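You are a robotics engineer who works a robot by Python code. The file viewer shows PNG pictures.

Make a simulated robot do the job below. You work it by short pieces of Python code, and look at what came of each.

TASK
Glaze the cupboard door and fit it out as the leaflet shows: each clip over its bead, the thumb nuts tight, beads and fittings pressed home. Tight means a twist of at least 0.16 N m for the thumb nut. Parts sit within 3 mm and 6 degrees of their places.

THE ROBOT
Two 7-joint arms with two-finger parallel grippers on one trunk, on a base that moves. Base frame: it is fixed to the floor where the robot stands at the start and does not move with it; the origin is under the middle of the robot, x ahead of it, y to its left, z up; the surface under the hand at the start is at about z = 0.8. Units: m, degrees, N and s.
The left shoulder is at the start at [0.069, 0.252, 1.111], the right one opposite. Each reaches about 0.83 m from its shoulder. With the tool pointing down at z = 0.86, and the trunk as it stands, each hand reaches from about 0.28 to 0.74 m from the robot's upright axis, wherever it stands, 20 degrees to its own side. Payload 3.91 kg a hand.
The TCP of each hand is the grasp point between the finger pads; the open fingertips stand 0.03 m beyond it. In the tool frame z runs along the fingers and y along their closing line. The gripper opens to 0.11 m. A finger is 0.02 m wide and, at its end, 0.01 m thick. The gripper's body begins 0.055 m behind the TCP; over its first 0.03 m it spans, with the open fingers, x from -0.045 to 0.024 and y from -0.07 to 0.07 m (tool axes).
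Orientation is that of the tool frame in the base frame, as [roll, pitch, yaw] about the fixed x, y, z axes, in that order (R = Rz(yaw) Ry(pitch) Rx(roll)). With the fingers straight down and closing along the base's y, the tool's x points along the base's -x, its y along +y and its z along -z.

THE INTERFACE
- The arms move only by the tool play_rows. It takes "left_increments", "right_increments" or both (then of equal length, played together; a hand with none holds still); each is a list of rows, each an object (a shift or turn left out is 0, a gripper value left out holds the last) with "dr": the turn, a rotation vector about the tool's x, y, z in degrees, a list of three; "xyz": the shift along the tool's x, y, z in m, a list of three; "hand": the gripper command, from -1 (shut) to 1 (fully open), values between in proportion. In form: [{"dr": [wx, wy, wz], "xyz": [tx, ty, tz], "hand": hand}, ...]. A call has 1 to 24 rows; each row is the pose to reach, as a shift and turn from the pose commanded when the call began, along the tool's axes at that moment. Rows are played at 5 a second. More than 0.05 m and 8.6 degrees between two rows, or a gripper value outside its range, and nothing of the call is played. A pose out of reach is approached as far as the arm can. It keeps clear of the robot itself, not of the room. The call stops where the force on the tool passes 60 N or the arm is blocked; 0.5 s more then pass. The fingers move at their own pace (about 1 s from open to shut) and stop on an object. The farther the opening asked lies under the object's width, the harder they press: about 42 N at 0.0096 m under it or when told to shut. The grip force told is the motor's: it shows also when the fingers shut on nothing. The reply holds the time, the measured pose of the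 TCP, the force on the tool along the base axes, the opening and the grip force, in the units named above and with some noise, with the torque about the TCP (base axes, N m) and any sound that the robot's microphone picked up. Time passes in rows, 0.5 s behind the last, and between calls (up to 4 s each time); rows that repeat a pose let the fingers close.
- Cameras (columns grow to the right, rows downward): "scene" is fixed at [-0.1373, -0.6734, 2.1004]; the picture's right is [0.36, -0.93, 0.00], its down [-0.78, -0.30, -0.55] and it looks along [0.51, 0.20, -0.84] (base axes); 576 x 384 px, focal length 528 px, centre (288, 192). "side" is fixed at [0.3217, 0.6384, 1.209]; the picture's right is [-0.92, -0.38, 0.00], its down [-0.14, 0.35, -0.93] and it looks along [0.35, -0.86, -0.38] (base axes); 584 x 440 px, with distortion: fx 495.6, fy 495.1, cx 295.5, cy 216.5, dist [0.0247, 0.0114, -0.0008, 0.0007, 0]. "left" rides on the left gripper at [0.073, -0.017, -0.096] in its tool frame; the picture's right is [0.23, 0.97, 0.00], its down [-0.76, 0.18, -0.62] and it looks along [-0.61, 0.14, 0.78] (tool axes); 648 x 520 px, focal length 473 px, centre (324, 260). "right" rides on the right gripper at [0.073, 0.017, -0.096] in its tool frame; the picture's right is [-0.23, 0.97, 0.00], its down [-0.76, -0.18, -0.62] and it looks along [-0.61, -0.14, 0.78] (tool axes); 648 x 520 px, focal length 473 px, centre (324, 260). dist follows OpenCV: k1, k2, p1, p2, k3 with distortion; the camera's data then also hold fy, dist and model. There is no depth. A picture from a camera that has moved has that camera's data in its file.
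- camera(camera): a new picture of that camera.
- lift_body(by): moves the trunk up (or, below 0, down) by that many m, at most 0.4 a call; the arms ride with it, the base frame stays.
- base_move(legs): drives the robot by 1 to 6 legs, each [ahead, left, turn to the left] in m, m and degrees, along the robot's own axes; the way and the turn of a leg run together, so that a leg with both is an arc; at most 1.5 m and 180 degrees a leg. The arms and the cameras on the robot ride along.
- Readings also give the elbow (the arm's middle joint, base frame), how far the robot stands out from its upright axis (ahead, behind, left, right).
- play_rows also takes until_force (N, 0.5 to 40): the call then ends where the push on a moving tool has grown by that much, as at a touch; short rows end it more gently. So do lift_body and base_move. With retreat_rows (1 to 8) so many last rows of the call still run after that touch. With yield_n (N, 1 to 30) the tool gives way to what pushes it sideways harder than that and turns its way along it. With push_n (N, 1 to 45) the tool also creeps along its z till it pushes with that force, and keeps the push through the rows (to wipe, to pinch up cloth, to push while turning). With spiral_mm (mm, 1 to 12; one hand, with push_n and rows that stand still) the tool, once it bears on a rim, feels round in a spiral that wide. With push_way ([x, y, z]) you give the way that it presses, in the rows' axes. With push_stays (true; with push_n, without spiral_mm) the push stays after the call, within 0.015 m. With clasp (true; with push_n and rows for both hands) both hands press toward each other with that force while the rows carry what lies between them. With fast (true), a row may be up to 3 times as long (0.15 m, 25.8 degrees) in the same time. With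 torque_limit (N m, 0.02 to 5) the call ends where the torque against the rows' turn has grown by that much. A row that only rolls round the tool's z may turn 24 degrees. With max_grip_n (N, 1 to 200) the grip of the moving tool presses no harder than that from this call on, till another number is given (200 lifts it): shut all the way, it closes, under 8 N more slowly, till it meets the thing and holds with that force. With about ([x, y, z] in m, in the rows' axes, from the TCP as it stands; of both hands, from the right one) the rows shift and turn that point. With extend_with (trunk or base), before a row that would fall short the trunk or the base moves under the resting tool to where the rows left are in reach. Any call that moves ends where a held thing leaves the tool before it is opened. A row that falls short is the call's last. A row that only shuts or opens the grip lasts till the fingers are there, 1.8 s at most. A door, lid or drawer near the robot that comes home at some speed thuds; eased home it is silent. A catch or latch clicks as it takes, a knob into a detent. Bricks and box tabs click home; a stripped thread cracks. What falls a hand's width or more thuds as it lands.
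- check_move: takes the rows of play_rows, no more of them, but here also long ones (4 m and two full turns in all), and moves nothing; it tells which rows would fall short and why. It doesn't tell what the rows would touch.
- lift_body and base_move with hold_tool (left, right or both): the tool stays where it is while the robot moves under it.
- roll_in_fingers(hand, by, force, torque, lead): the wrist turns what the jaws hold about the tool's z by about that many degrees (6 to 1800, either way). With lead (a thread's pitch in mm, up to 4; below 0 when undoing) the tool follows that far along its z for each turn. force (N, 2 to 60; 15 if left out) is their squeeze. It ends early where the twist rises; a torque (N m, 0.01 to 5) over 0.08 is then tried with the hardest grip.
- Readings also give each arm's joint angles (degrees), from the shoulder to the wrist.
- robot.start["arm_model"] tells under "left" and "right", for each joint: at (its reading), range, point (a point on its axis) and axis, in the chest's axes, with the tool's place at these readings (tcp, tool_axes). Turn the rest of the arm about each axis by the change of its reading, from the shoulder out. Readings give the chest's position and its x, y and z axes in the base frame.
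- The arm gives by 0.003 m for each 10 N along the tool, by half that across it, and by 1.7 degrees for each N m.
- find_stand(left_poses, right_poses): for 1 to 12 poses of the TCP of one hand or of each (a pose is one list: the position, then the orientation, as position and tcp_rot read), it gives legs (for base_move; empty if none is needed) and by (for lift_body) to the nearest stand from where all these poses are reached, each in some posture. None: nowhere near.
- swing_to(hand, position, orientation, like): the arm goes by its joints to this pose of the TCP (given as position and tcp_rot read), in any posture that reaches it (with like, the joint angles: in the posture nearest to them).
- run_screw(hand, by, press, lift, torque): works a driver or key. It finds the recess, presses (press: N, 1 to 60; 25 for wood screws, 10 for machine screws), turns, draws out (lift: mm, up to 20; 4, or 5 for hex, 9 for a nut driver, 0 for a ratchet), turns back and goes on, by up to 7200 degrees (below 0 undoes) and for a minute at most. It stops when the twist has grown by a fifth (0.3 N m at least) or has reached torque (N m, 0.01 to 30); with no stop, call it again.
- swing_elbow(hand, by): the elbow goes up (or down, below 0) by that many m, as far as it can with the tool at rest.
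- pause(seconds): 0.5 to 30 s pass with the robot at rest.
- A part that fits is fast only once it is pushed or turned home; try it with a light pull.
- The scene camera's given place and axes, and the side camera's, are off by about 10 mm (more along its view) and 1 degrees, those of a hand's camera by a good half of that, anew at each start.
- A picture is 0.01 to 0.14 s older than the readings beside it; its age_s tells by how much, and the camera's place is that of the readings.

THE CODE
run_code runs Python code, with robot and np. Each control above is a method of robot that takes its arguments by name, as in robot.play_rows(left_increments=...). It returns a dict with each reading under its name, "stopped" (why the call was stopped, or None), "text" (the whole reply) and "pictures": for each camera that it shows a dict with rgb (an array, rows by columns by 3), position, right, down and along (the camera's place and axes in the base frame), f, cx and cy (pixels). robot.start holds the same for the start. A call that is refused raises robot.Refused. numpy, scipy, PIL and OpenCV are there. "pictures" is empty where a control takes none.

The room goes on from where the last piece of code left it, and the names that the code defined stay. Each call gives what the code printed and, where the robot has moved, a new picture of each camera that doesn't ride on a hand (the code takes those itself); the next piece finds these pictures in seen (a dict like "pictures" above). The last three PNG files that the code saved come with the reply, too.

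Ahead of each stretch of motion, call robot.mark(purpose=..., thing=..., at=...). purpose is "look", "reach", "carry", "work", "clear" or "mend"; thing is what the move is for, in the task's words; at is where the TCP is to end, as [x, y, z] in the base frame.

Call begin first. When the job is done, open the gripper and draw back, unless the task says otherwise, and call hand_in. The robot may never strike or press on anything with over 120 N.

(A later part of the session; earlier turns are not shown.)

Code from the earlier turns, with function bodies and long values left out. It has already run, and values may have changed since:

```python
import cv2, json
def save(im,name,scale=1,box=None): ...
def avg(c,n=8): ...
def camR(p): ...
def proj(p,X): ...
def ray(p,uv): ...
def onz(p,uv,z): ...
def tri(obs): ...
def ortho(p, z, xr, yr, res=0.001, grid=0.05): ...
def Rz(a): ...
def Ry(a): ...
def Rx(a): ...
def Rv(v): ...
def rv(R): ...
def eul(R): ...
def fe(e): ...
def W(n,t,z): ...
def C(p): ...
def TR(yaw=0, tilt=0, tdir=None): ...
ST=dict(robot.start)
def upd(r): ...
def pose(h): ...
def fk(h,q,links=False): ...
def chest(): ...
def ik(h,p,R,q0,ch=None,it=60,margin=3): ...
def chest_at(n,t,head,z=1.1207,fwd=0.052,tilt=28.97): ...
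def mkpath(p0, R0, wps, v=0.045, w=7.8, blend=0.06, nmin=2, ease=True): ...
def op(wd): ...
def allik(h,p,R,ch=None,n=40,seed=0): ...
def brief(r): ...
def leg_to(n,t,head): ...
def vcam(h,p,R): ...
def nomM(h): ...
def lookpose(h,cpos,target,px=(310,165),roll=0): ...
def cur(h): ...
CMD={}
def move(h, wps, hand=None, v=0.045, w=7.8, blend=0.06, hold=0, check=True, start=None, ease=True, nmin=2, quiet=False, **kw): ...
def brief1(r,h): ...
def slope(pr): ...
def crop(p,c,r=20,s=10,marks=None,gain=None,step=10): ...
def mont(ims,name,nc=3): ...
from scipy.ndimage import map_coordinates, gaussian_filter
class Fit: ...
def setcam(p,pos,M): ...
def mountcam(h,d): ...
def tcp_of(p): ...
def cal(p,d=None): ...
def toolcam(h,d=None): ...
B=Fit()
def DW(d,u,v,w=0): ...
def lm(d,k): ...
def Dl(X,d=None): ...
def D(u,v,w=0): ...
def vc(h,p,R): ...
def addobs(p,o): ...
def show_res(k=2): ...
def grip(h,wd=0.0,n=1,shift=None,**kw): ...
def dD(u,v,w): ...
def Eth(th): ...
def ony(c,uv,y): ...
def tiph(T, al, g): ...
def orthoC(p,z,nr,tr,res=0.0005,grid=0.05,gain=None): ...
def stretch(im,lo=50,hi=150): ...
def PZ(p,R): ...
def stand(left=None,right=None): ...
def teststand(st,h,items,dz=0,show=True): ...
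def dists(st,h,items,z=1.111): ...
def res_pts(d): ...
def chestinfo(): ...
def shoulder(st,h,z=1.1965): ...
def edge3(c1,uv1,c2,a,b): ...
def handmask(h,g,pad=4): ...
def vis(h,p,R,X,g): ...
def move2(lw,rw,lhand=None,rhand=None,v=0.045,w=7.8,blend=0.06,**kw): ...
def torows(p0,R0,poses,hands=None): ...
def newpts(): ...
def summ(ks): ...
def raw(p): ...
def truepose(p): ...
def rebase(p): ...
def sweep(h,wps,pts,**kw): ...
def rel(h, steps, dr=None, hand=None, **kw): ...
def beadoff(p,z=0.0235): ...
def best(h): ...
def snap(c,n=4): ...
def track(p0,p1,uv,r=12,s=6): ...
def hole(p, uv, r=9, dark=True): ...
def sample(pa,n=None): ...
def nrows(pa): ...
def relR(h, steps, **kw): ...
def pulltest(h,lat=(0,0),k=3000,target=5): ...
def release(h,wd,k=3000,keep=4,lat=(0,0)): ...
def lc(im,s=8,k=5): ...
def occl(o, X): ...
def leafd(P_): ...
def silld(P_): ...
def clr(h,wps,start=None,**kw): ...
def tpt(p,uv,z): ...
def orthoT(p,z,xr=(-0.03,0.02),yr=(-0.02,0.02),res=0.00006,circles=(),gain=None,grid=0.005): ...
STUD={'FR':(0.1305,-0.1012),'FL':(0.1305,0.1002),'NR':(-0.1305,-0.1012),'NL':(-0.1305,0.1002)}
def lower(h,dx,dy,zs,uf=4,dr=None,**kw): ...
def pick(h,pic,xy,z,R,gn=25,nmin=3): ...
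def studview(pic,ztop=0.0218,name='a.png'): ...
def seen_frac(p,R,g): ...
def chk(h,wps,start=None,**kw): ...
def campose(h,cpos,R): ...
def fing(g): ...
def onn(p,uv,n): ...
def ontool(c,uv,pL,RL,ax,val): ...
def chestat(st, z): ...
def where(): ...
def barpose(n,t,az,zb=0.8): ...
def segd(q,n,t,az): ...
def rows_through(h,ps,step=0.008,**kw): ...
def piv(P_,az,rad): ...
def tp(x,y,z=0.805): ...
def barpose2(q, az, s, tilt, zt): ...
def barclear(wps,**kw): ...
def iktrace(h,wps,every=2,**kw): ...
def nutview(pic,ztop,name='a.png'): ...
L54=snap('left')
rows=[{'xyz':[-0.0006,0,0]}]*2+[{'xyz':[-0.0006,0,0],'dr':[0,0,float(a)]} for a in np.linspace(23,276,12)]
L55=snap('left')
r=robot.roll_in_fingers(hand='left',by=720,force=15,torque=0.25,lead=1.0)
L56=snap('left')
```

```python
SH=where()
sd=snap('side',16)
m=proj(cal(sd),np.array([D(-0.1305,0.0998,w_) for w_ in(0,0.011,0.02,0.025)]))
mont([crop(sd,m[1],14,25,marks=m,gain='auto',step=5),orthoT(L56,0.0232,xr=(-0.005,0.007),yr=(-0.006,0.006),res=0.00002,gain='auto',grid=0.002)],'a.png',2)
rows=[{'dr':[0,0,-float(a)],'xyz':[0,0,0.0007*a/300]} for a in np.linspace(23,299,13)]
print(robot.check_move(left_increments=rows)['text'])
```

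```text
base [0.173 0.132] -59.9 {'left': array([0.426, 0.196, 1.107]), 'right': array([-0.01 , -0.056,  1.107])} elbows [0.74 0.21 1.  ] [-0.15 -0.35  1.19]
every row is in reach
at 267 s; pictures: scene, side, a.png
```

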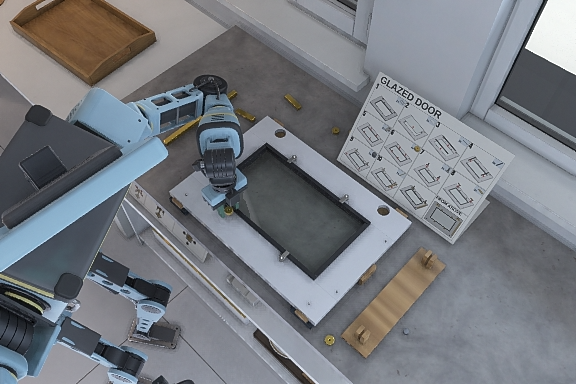

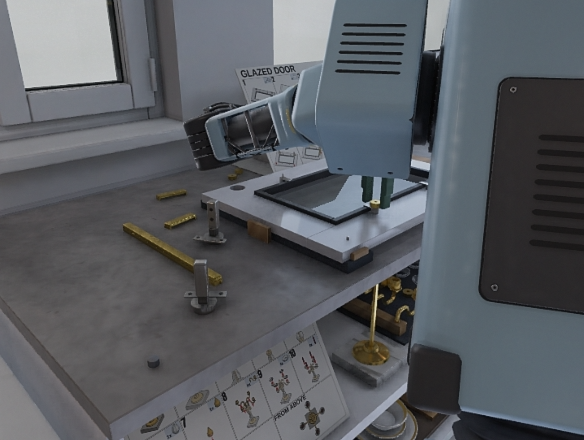

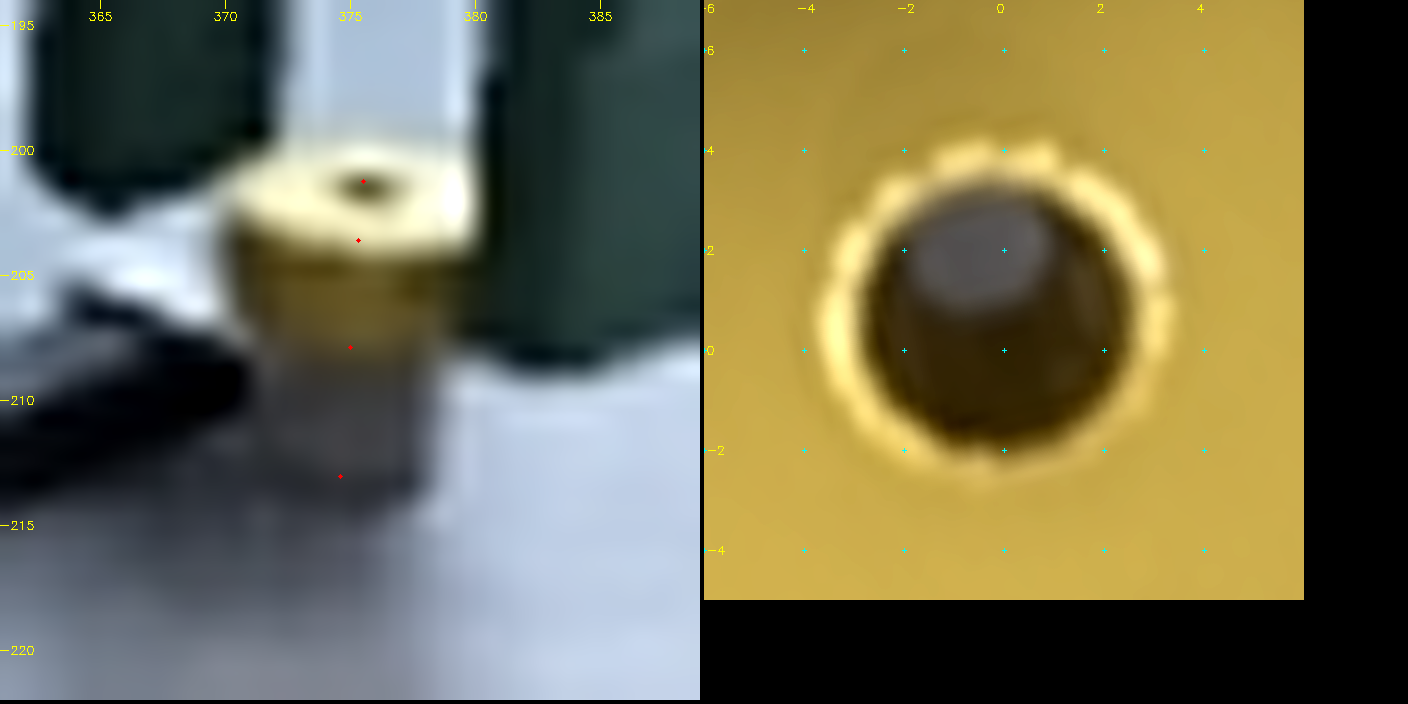

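```python
r=robot.swing_elbow(hand='left',by=0.09);brief1(r,'left');SH=where()
def rollrows(total,dz=0.0,top=23.5):
    n=int(np.ceil((abs(total)+1.5*top)/top));wts=np.ones(n);wts[0]=0.5;wts[-1]=0.3;wts[-2]=0.75
    a=np.cumsum(wts)/wts.sum();return [{'dr':[0,0,float(total*x)],'xyz':[0,0,float(dz*x)]} for x in a]
def stroke(h,pitch=0.0008,tl=0.10,gn=12,lim=155,dxy=(0,0),show=True):
    back=lim-ST[h+'_joint angles'][6] if h=='left' else None
    rows=rollrows(-back,0) ;rows.append(dict(rows[-1],hand=-1))
    r=robot.play_rows(left_increments=rows,max_grip_n=gn);upd(r);assert not r['stopped'],r['text']
    g=r[h+'_opening'];assert 0.0205<g<0.0245,g
    fw=ST[h+'_joint angles'][6]+lim;rows=rollrows(fw,pitch*fw/360)
    rows+=[dict(rows[-1]),dict(rows[-1],hand=op(0.031))]
    j0=ST[h+'_joint angles'][6];r=robot.play_rows(left_increments=rows,torque_limit=tl);upd(r)
    print('t',r['time'],'turn',round(j0-r[h+'_joint angles'][6]),'stop',r['stopped'],'w',Dl(r[h+'_position']).round(4),'g',g,r[h+'_opening'],'F',r[h+'_contact_force'],'T',r[h+'_wrist_torque'],'elbow z',r[h+'_elbow'][2],[l for l in r['text'].split('\n') if 'sound' in l or 'heard' in l])
    return r
for i in range(3):
    r=stroke('left')
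    if r['stopped']: break
CMD['left']=best('left');L57=snap('left');print(Dl(L57['tcp'][0]))
mont([orthoT(L57,0.0232,xr=(-0.015,0.03),yr=(-0.015,0.02),gain='auto'),orthoT(L57,0.0232,xr=(-0.005,0.007),yr=(-0.006,0.006),res=0.00002,gain='auto',grid=0.002)],'a.png',2)
```

```text
t 268.7 stopped: None | left C [ 0.57   -0.0409  0.8863] rot [179.9, 0.4, 60.8] F(C) [ 0.  -1.1  0. ] T(C) [0.01 0.03 0.  ] open 0.0352 0.0 q [112.4, 66.2, -89.2, 139.7, -96.3, 88.3, -142.9] chest [0.2168, 0.0008, 1.1162]
base [0.173 0.132] -59.9 {'left': array([0.426, 0.196, 1.106]), 'right': array([-0.01 , -0.057,  1.106])} elbows [0.76 0.21 1.09] [-0.15 -0.35  1.19]
t 277.0 turn 308 stop None w [-0.1318  0.0984  0.0483] g 0.021 0.0308 F [-0.2, -0.5, 0.2] T [0.03, 0.0, 0.02] elbow z 1.0914 []
t 284.7 turn 264 stop stopped in row 14 (left hand): the torque grew by the amount asked; the commanded pose is now the measured one w [-0.1304  0.0997  0.0462] g 0.0215 0.0212 F [0.5, 0.2, -0.1] T [0.0, 0.03, 0.0] elbow z 1.0867 []
[-0.1305  0.0994  0.0457]
at 285 s; pictures: scene, side, a.png
```

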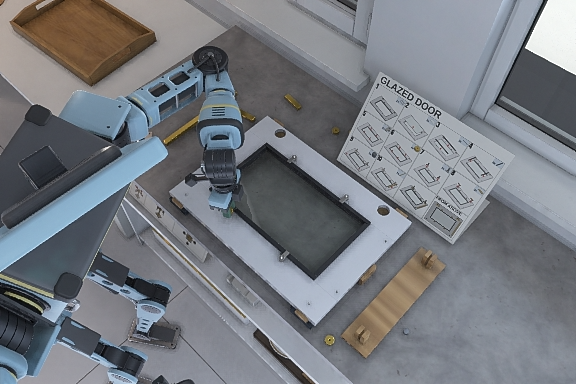

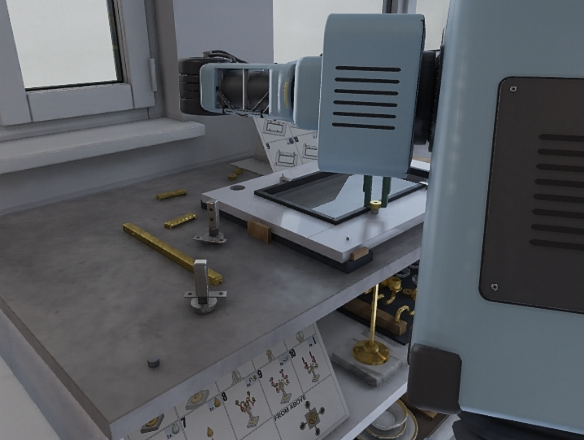

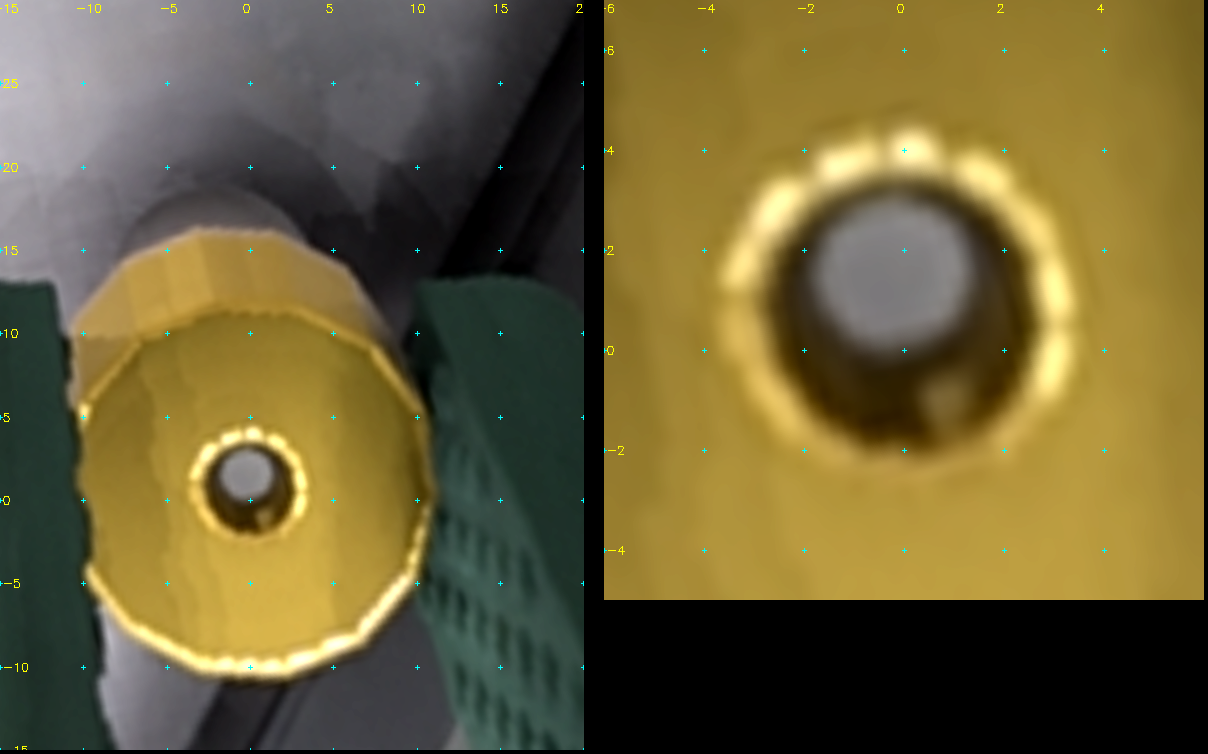

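```python
r=grip('left',0.031)
for i in range(3):
    r=stroke('left',tl=0.15)
    if r['stopped']: break
def nutdepth(pic,name='a.png'):
    print(Dl(pic['tcp'][0]).round(4))
    mont([orthoT(pic,0.0232,xr=(-0.02,0.03),yr=(-0.025,0.025),gain='auto'),orthoT(pic,0.0232,xr=(-0.005,0.007),yr=(-0.006,0.006),res=0.00002,gain='auto',grid=0.002)],name,2)
CMD['left']=best('left');L58=snap('left');nutdepth(L58)
```

```text
t 285.2 stopped: None | left C [ 0.5712 -0.0403  0.8837] rot [-179.6, 0.4, 94.5] F(C) [ 0.1  0.1 -0.3] T(C) [-0.02  0.03  0.  ] open 0.0308 0.1 q [111.1, 66.3, -88.6, 139.5, -96.9, 88.1, -109.5] chest [0.2173, 0.0016, 1.1168]
  > left joints allow a turn about the tool's z of: [60.0, -280.0]
t 290.8 turn 50 stop stopped in row 4 (left hand): the torque grew by the amount asked; the commanded pose is now the measured one w [-0.1316  0.099   0.047 ] g 0.0215 0.0217 F [0.8, 0.0, 1.1] T [-0.02, -0.04, -0.05] elbow z 1.0757 []
[-0.1314  0.0997  0.047 ]
at 291 s; pictures: scene, side, a.png
```

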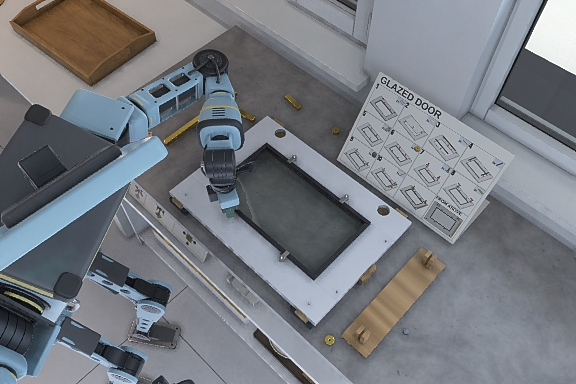

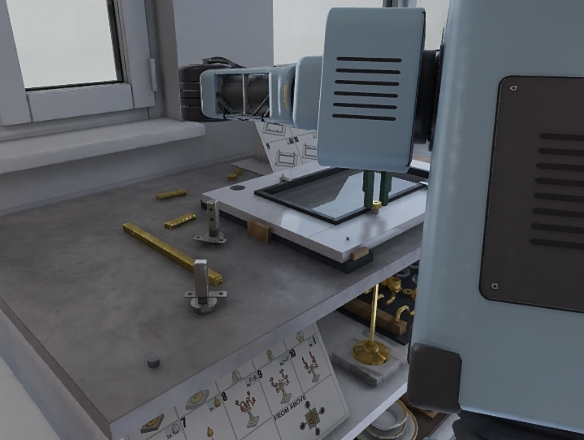

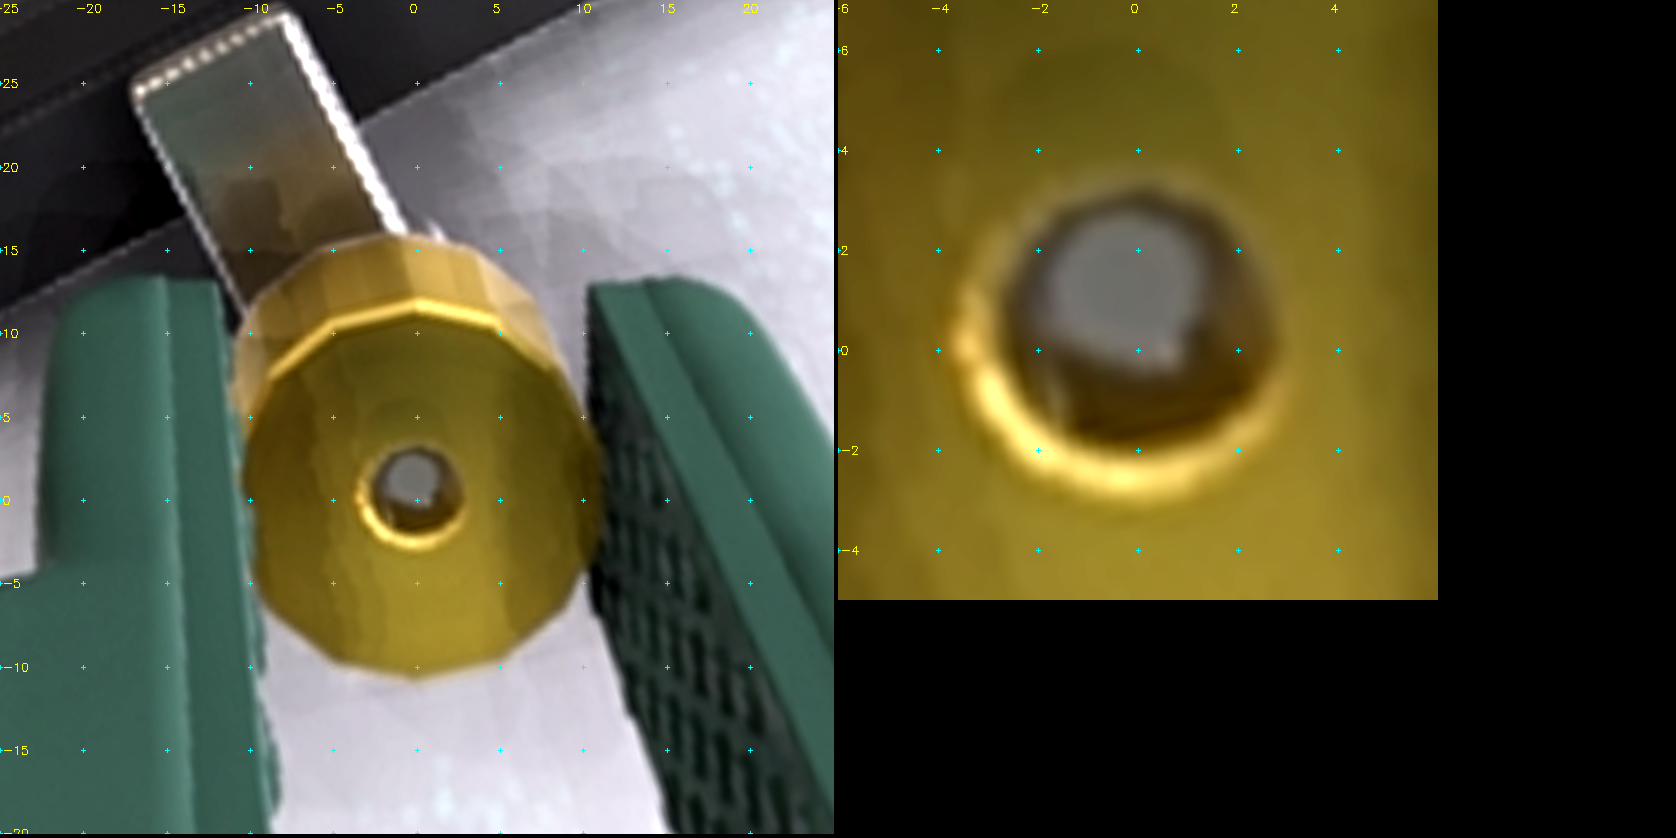

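```python
def tighten(h,tl=0.24,deg=90,step=4.0):
    rows=[{'hand':-1}]+[{'dr':[0,0,float(a)]} for a in np.arange(step,deg+0.1,step)]
    j0=ST[h+'_joint angles'][6];r=robot.play_rows(**{h+'_increments':rows[:24]},max_grip_n=35,torque_limit=tl);brief1(r,h);print('turned',round(j0-r[h+'_joint angles'][6],1));CMD[h]=best(h);return r
r=tighten('left')
L59=snap('left');nutdepth(L59)
```

```text
t 292.2 stopped: stopped in row 4 (left hand): the torque grew by the amount asked; the commanded pose is now the measured one | left C [ 0.57   -0.041   0.8845] rot [179.6, 0.0, -58.0] F(C) [0.3 0.6 0.5] T(C) [ 0.03  0.02 -0.02] open 0.0213 30.2 q [105.6, 66.0, -82.7, 139.4, -97.5, 90.5, 97.7] chest [0.2171, 0.003, 1.1191]
  > left joints allow a turn about the tool's z of: [270.0, -70.0]
  > stopped in row 4 (left hand): the torque grew by the amount asked; the commanded pose is now the measured one
turned 7.6
[-0.1317  0.0996  0.0469]
at 292 s; pictures: scene, side, a.png
```

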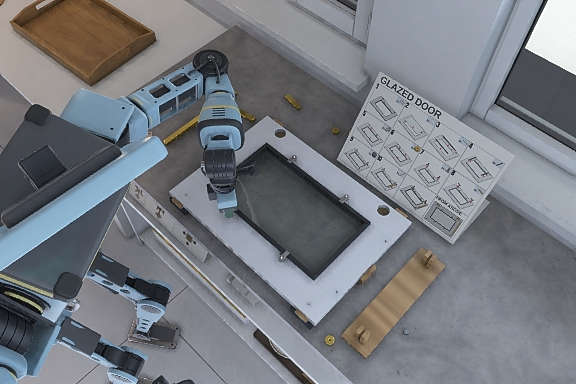

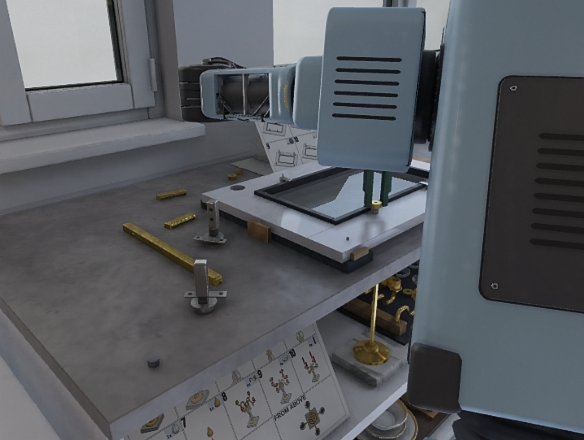

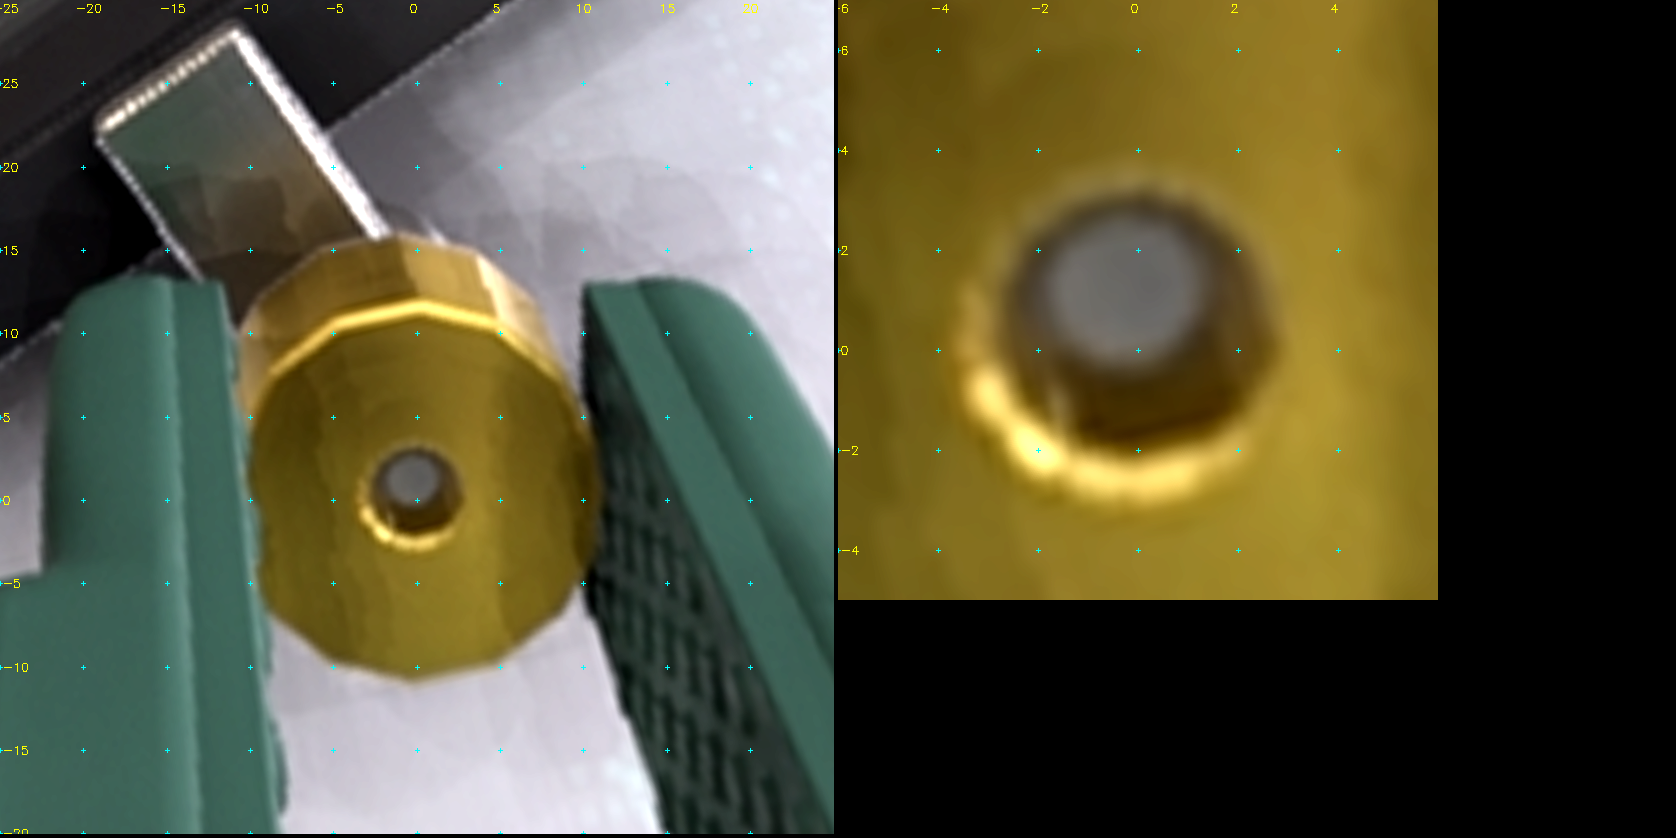

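```python
j0=ST['left_joint angles'][6]
r=robot.play_rows(left_increments=[{'dr':[0,0,a]} for a in(1.5,3.,3.,3.,3.)],torque_limit=0.4);brief1(r,'left');print(j0-r['left_joint angles'][6]);CMD['left']=best('left')
```

```text
t 293.6 stopped: None | left C [ 0.57   -0.041   0.8844] rot [179.7, 0.0, -60.4] F(C) [-0.9 -0.2  1.2] T(C) [ 0.1  -0.13  0.1 ] open 0.0213 31.3 q [105.5, 66.0, -82.6, 139.3, -97.5, 90.5, 95.2] chest [0.2171, 0.003, 1.1191]
  > left joints allow a turn about the tool's z of: [260.0, -70.0]
2.5
at 294 s; pictures: scene, side
```

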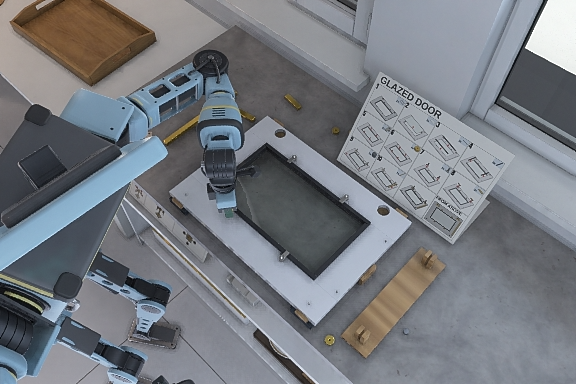

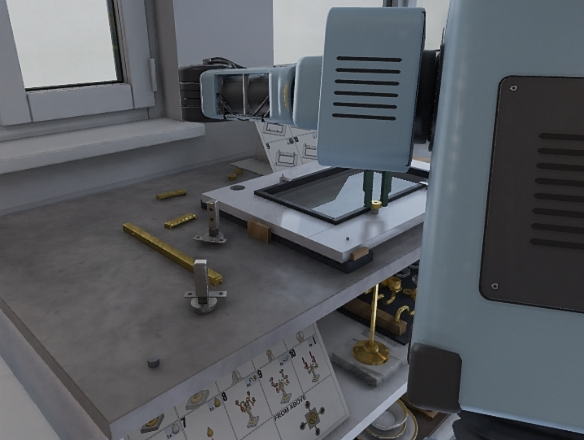

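```python
L60=snap('left',8)
def nutangle(pic,z=0.0232,c=None):
    # phase of the 14-gon's top outline (far half, against the background), in degrees in the tool frame
    tc=toolcam(pic['h']);im=pic['rgb'].astype(np.float32);g=(im[...,0]+im[...,1])/2-im[...,2]
    an=np.radians(np.arange(122,238,1.0));rs=np.arange(0.0085,0.0135,0.00004);A,Rr=np.meshgrid(an,rs,indexing='ij')
    uv=proj(tc,np.stack([Rr*np.cos(A),Rr*np.sin(A),np.full_like(A,z)],-1)).astype(np.float32)
    v=cv2.remap(g,uv[...,0]-0.5,uv[...,1]-0.5,cv2.INTER_CUBIC);d=-np.gradient(gaussian_filter(v,(0.5,2)),axis=1)
    d=np.maximum(d,0)**3;r_=(d*rs).sum(1)/d.sum(1)
    M=np.c_[np.ones_like(an),np.cos(an),np.sin(an),np.cos(14*an),np.sin(14*an)];k=np.linalg.lstsq(M,r_,rcond=None)[0]
    return round(np.degrees(np.arctan2(k[4],k[3]))/14,2),round(np.hypot(k[3],k[4])*1000,3)
for pic in(L57,L58,L59,L60):
    R=pic['tcp'][1];yaw=np.degrees(np.arctan2(*(C(-R[:,0])[1::-1])));a=nutangle(pic);print(round(yaw,2),a,'nut cw angle mod 25.7:',round((a[0]-yaw)%(360/14),2))
```

```text
-62.47 (np.float64(-11.27), np.float64(0.081)) nut cw angle mod 25.7: 25.49
152.31 (np.float64(0.21), np.float64(0.098)) nut cw angle mod 25.7: 2.18
144.85 (np.float64(0.72), np.float64(0.109)) nut cw angle mod 25.7: 10.16
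142.38 (np.float64(0.88), np.float64(0.103)) nut cw angle mod 25.7: 12.79
at 294 s; pictures: none, as the robot has not moved
```

```python
j0=ST['left_joint angles'][6]
r=robot.play_rows(left_increments=[{'dr':[0,0,float(a)]} for a in np.arange(1,25)*1.5],torque_limit=0.14);brief1(r,'left');print(j0-r['left_joint angles'][6]);CMD['left']=best('left')
L61=snap('left',8);print(nutangle(L61));print(r['text'][-600:])
```

```text
t 294.4 stopped: stopped in row 2 (left hand): the torque grew by the amount asked; the commanded pose is now the measured one | left C [ 0.5701 -0.0411  0.8844] rot [179.7, 0.0, -61.0] F(C) [ 0.5 -0.6 -0.7] T(C) [ 0.   -0.05 -0.02] open 0.0212 30.3 q [105.3, 66.0, -82.4, 139.3, -97.5, 90.6, 94.6] chest [0.2171, 0.0029, 1.1191]
  > left joints allow a turn about the tool's z of: [260.0, -70.0]
  > stopped in row 2 (left hand): the torque grew by the amount asked; the commanded pose is now the measured one
0.6000000000000085
(np.float64(2.16), np.float64(0.09))
.01, 0.01]
right_opening: 0.0406
right_gripper_force: 0.0
right_joint angles: [148.0, 57.1, -115.4, 111.2, -76.0, 84.0, -115.1]
right_elbow: [-0.2715, -0.2639, 1.1963]
left joints allow a turn about the tool's z of: [260.0, -70.0]
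trunk travel left (down, up): [-0.373, 0.141]
robot x, y, heading: [0.2109, 0.054, -82.7]
stands out: [0.525, 0.3, 0.608, 0.593]
chest position: [0.2171, 0.0029, 1.1191]
chest axes: [[0.1105, -0.8665, -0.4867], [0.992, 0.1265, 0.0], [0.0616, -0.4828, 0.8736]]
stopped in row 2 (left hand): the torque grew by the amount asked; the commanded pose is now the measured one
at 294 s; pictures: scene, side
```

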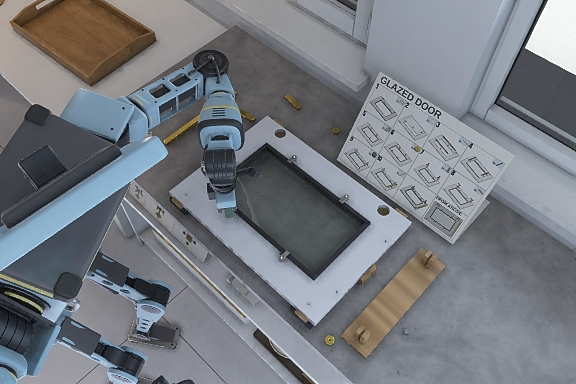

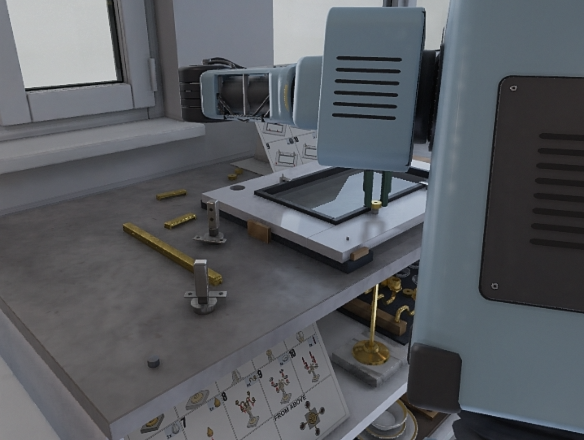

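```python
j0=ST['left_joint angles'][6]
r=robot.play_rows(left_increments=[{'dr':[0,0,float(a)]} for a in np.arange(1,25)*1.5],torque_limit=0.26);brief1(r,'left');print(j0-r['left_joint angles'][6]);CMD['left']=best('left')
L62=snap('left',8);print(nutangle(L62));nutdepth(L62)
```

```text
t 295.3 stopped: stopped in row 3 (left hand): the torque grew by the amount asked; the commanded pose is now the measured one | left C [ 0.5701 -0.0411  0.8844] rot [179.7, -0.1, -61.5] F(C) [ 0.5 -0.1  0.1] T(C) [-0.06  0.01  0.01] open 0.0209 30.0 q [105.2, 65.9, -82.3, 139.3, -97.5, 90.7, 94.2] chest [0.2171, 0.0029, 1.1191]
  > left joints allow a turn about the tool's z of: [260.0, -70.0]
  > stopped in row 3 (left hand): the torque grew by the amount asked; the commanded pose is now the measured one
0.3999999999999915
(np.float64(2.44), np.float64(0.064))
[-0.1314  0.0997  0.0473]
at 295 s; pictures: scene, side, a.png
```

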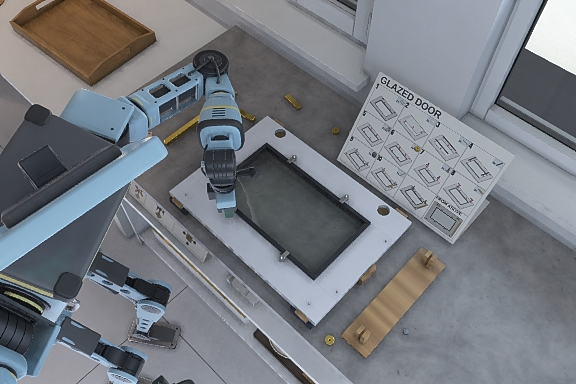

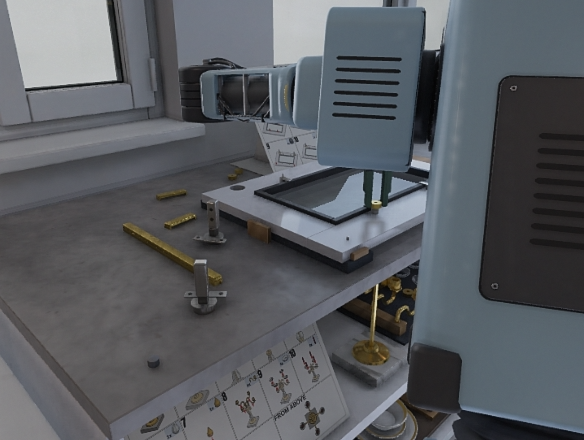

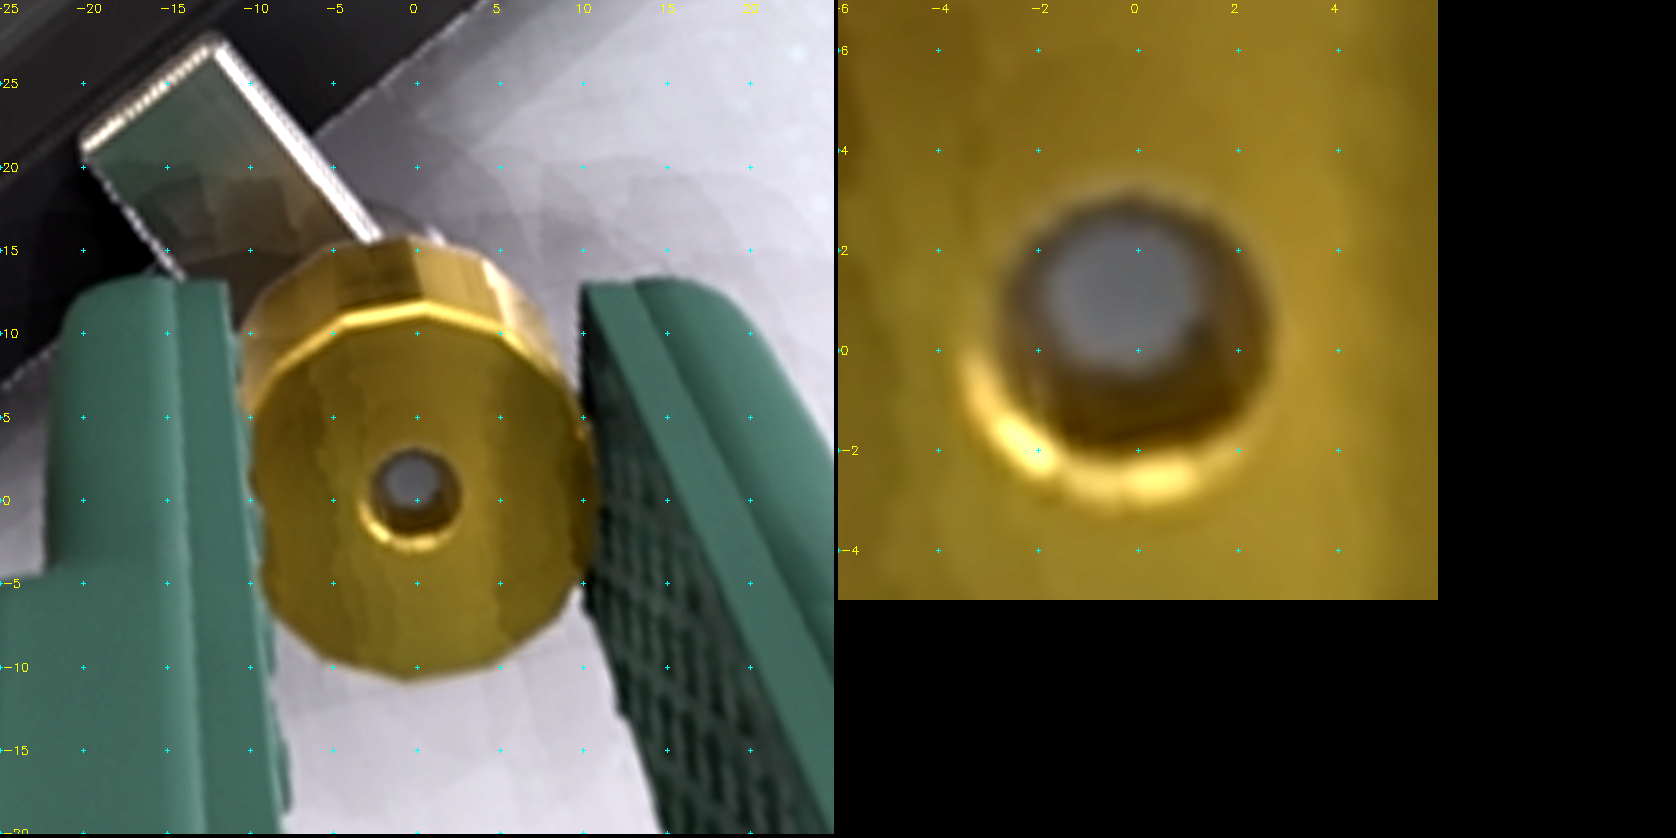

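```python
robot.mark(purpose='clear',thing='thumb nut',at=[float(x) for x in CMD['left'][0]+[0,0,0.04]])
r=grip('left',0.036);CMD['left']=best('left')
wps=[(CMD['left'][0]+[0,0,0.04],TR(143)),(W(0.76,0.0,0.935),TR(200)),(W(0.96,0.11,0.925),TR(262))]
clr('left',wps)
robot.mark(purpose='reach',thing='thumb nut',at=[float(x) for x in W(1.0233,-0.0414,0.833)])
r=move('left',wps)
lg=leg_to(0.177,-0.06,-55);print(lg)
r=robot.base_move(legs=[lg]);brief(r);CMD.clear();SH=where()
L63=snap('left');save(np.clip(L63['rgb']*1.3,0,255).astype(np.uint8),'a.png',1.5)
```

```text
t 295.8 stopped: None | left C [ 0.5701 -0.0411  0.8844] rot [179.7, -0.1, -61.5] F(C) [-0.2 -1.1 -0.7] T(C) [ 0.03 -0.02  0.01] open 0.0358 0.0 q [105.2, 65.9, -82.3, 139.3, -97.5, 90.8, 94.2] chest [0.2171, 0.003, 1.1191]
  > left joints allow a turn about the tool's z of: [260.0, -70.0]
min leaflet (np.float64(2.74), 0.161) min sill/wall (np.float64(3.0), 0.115) rows 19
t 299.9 stopped: None | left C [0.9598 0.1127 0.9235] rot [-179.7, -0.1, 59.1] F(C) [-0.1 -0.  -0.2] T(C) [ 0.01  0.02 -0.02] open 0.0358 0.2 q [100.9, 86.9, -69.6, 75.8, -91.4, 92.2, 130.6] chest [0.2172, 0.003, 1.1191]
  > left joints allow a turn about the tool's z of: [300.0, -40.0]
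[0.16336159641450568, -0.10011403965444297, 4.900000000000006]
t 302.0 stopped: None
  left C [ 0.9619 -0.0121  0.9231] rot [-179.8, -0.1, 63.8] F [-0.8, 0.8, 0.8] T [-0.06, -0.03, -0.04] open 0.0358 0.0 q [100.9, 86.9, -69.6, 75.9, -91.4, 92.1, 130.6]
  right C [ 0.2016 -0.6206  0.9829] rot [179.9, 0.1, 87.4] F [0.6, 1.0, 0.6] T [-0.01, 0.01, 0.02] open 0.0406 0.1 q [148.0, 57.1, -115.4, 111.2, -76.0, 84.0, -115.1]
base [ 0.177 -0.061] -55.1 {'left': array([0.421, 0.028, 1.108]), 'right': array([ 0.009, -0.261,  1.108])} elbows [0.72 0.18 1.11] [-0.1  -0.56  1.19]
at 302 s; pictures: scene, side, a.png
```

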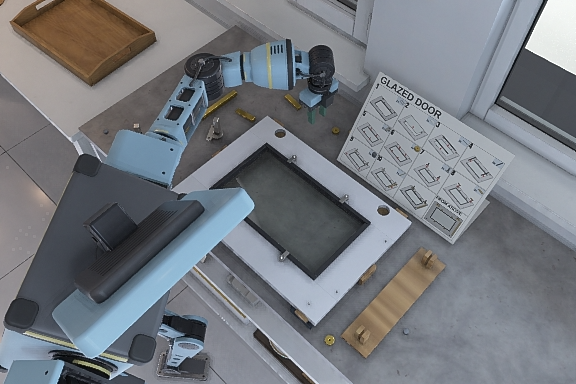

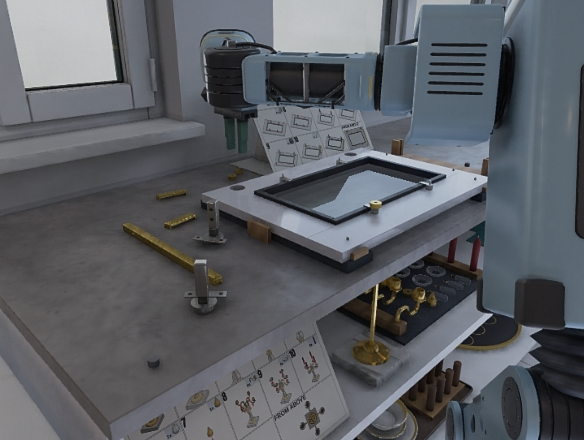

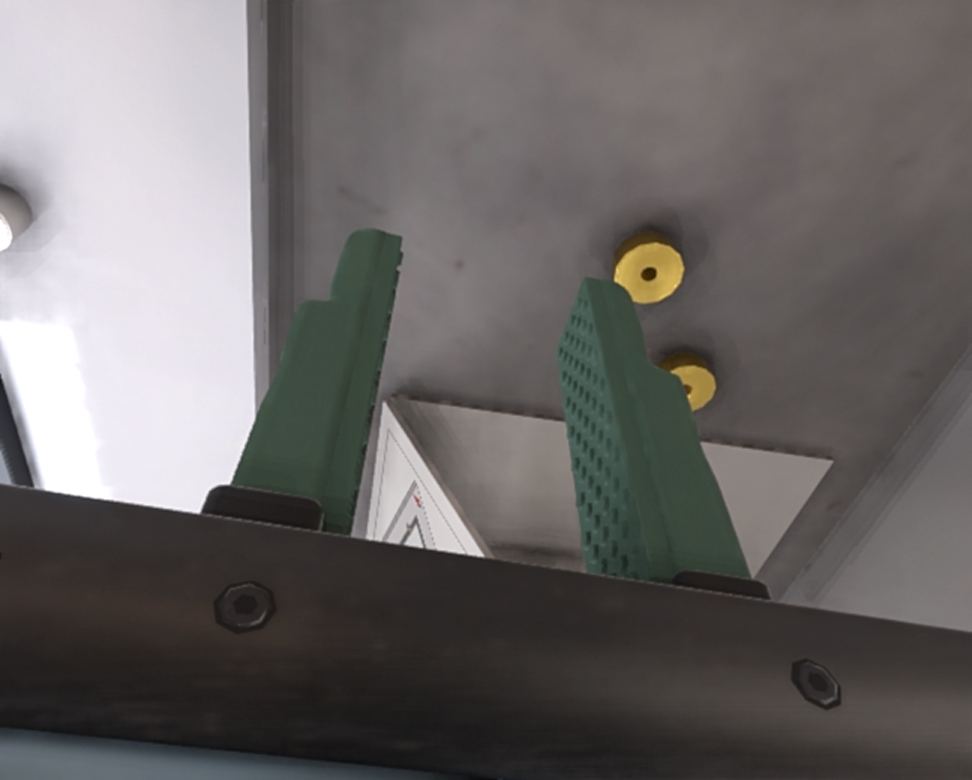

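```python
uvB,_=hole(L63,(433,182),5);addobs(L63,{'nutB':tuple(uvB),'nutC':(458.0,260.0)});B.solve(res_pts);show_res(1)
nB=C(onz(raw(L63),uvB,0.81));print(nB,C(B.v['nutB']),C(B.v['nutC']))
CMD['left']=best('left')
wps=[(W(nB[0]-0.002,nB[1]+0.002,0.865),TR(268)),(W(nB[0],nB[1],0.8325),TR(268))]
clr('left',wps)
r=move('left',wps)
def nutcentre(pic,zt):
    uv0=proj(toolcam(pic['h']),np.array([0,0,zt]));uv,r_=hole(pic,uv0,12);return tpt(pic,uv,zt),r_
L64=snap('left');zt=L64['tcp'][0][2]-0.81;print(C(L64['tcp'][0]),nutcentre(L64,zt),nutangle(L64,zt))
save(orthoT(L64,zt,xr=(-0.02,0.025),yr=(-0.025,0.025),gain='auto'),'a.png')
```

```text
116 {'nutB': [0.0, 0.0], 'nutC': [-0.1, -0.1]} [-0.0003  0.0002 -0.0003  0.0139  0.0124 -0.0061]
[ 1.0235 -0.0411  0.81  ] [ 1.0234 -0.0415  0.8089] [ 1.0536 -0.0867  0.8088]
min leaflet (np.float64(1.87), 0.033) min sill/wall (np.float64(1.87), 0.042) rows 5
t 303.4 stopped: None | left C [ 1.0227 -0.0436  0.8337] rot [-180.0, 0.0, 65.2] F(C) [-0.  -0.8 -0.6] T(C) [0.   0.   0.03] open 0.0358 0.0 q [96.2, 69.5, -70.5, 46.8, -94.3, 83.1, 119.3] chest [0.1492, -0.1745, 1.1181]
  > left joints allow a turn about the tool's z of: [290.0, -50.0]
[ 1.0225 -0.0429  0.8326] (array([0.002 , 0.0001, 0.0226]), np.float64(8.34089950179504)) (np.float64(-11.52), np.float64(0.038))
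at 303 s; pictures: scene, side, a.png
```

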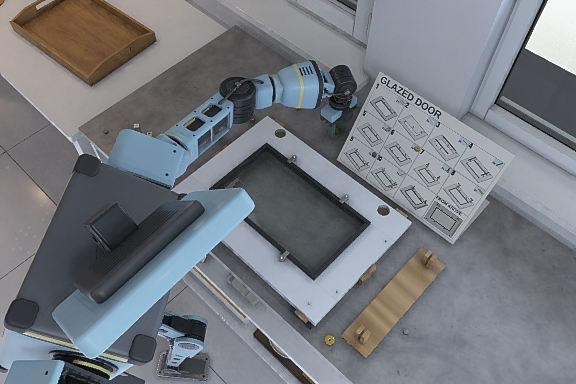

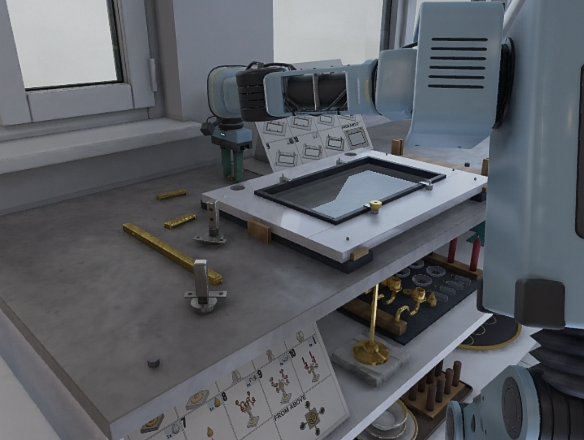

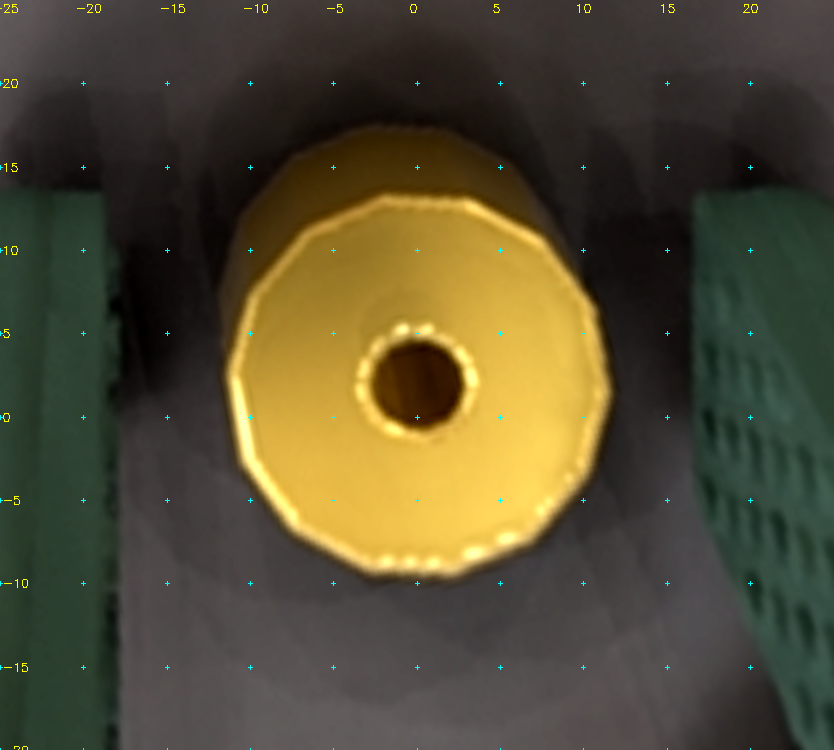

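```python
r=grip('left',0.0,n=1,shift=(0.0014,0.0,0.0005),max_grip_n=25);assert 0.020<r['left_opening']<0.025
CMD['left']=best('left');zg=CMD['left'][0][2];print('grip z',zg)
wps=[(CMD['left'][0]+W(-0.01,0.003,0.06),TR(268)),(D(0.1312,0.1003,0.079),TR(268))]
clr('left',wps);sweep('left',wps,[(0,0,0.033)])
robot.mark(purpose='carry',thing='thumb nut',at=[float(x) for x in D(*STUD['FL'],0.052)])
r=move('left',wps,hold=1);SH=where()
def nutview(pic,ztop,name='a.png',ct=0.0122):
    w_=Dl(pic['tcp'][0])[2];print('tcp',Dl(pic['tcp'][0]).round(4),'cmd',Dl(CMD[pic['h']][0]).round(4),'nut',nutcentre(pic,ztop))
    mont([orthoT(pic,ztop,xr=(-0.015,0.03),gain='auto',yr=(-0.015,0.015)),orthoT(pic,w_-ct,xr=(-0.012,0.028),yr=(-0.028,0.028),res=0.00005,gain='auto',circles=[(0,0,0.0025),(0,0,0.0075)])],name,2)
L65=snap('left');nutview(L65,zg-0.8092)
```

```text
t 304.2 stopped: None | left C [ 1.0237 -0.042   0.8322] rot [179.9, 0.1, 65.1] F(C) [ 0.2 -0.8  0.3] T(C) [-0.03 -0.04  0.02] open 0.0224 17.9 q [96.2, 69.4, -70.5, 46.2, -94.3, 83.0, 118.6] chest [0.1492, -0.1745, 1.1181]
  > left joints allow a turn about the tool's z of: [290.0, -50.0]
grip z 0.8318454648713596
min leaflet (np.float64(1.06), 0.033) min sill/wall (np.float64(0.4), 0.045) rows 8
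0.4 [[1.02, -0.041, 0.823]]
1.06 [[0.995, -0.039, 0.852]]
1.31 [[0.958, -0.039, 0.866]]
1.53 [[0.918, -0.039, 0.872]]
1.75 [[0.879, -0.04, 0.877]]
1.9 [[0.851, -0.04, 0.881]]
1.98 [[0.837, -0.04, 0.883]]
2.0 [[0.833, -0.04, 0.884]]
t 306.3 stopped: None | left C [ 0.8343 -0.0386  0.9177] rot [179.9, 0.1, 65.2] F(C) [-0.3 -0.6  0.2] T(C) [-0.    0.03 -0.03] open 0.0219 24.8 q [93.4, 98.7, -67.7, 109.9, -87.5, 85.7, 154.8] chest [0.1493, -0.1745, 1.1181]
  > left joints allow a turn about the tool's z of: [320.0, -10.0]
base [ 0.177 -0.062] -55.1 {'left': array([0.422, 0.027, 1.108]), 'right': array([ 0.009, -0.262,  1.108])} elbows [0.68 0.23 1.13] [-0.1  -0.56  1.19]
tcp [0.1327 0.1021 0.0794] cmd [0.1312 0.1003 0.079 ] nut (array([-0.0011,  0.0002,  0.0226]), np.float64(8.175883811466258))
at 306 s; pictures: scene, side
```

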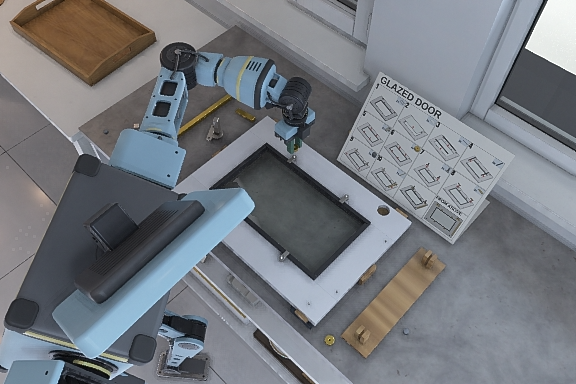

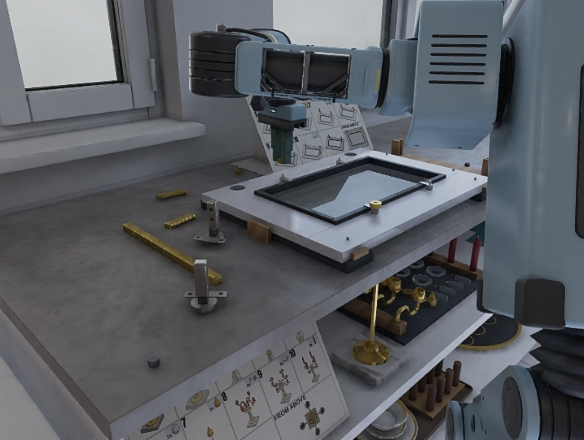

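```python
def nutview(pic,ztop,name='a.png',ct=0.0122):
    w_=Dl(pic['tcp'][0])[2];print('tcp',Dl(pic['tcp'][0]).round(4),'cmd',Dl(CMD[pic['h']][0]).round(4),'nut',nutcentre(pic,ztop))
    a=orthoT(pic,ztop,xr=(-0.015,0.03),gain='auto',yr=(-0.015,0.015));b=orthoT(pic,w_-ct,xr=(-0.015,0.030),yr=(-0.028,0.028),res=0.00006,gain='auto',circles=[(0,0,0.0025),(0,0,0.0075)])
    n=min(len(a),len(b));save(np.hstack([a[:n],b[:n]]),name)
nutview(L65,0.0226)
```

```text
tcp [0.1327 0.1021 0.0794] cmd [0.1312 0.1003 0.079 ] nut (array([-0.0011,  0.0002,  0.0226]), np.float64(8.175883811466258))
at 306 s; pictures: a.png
```

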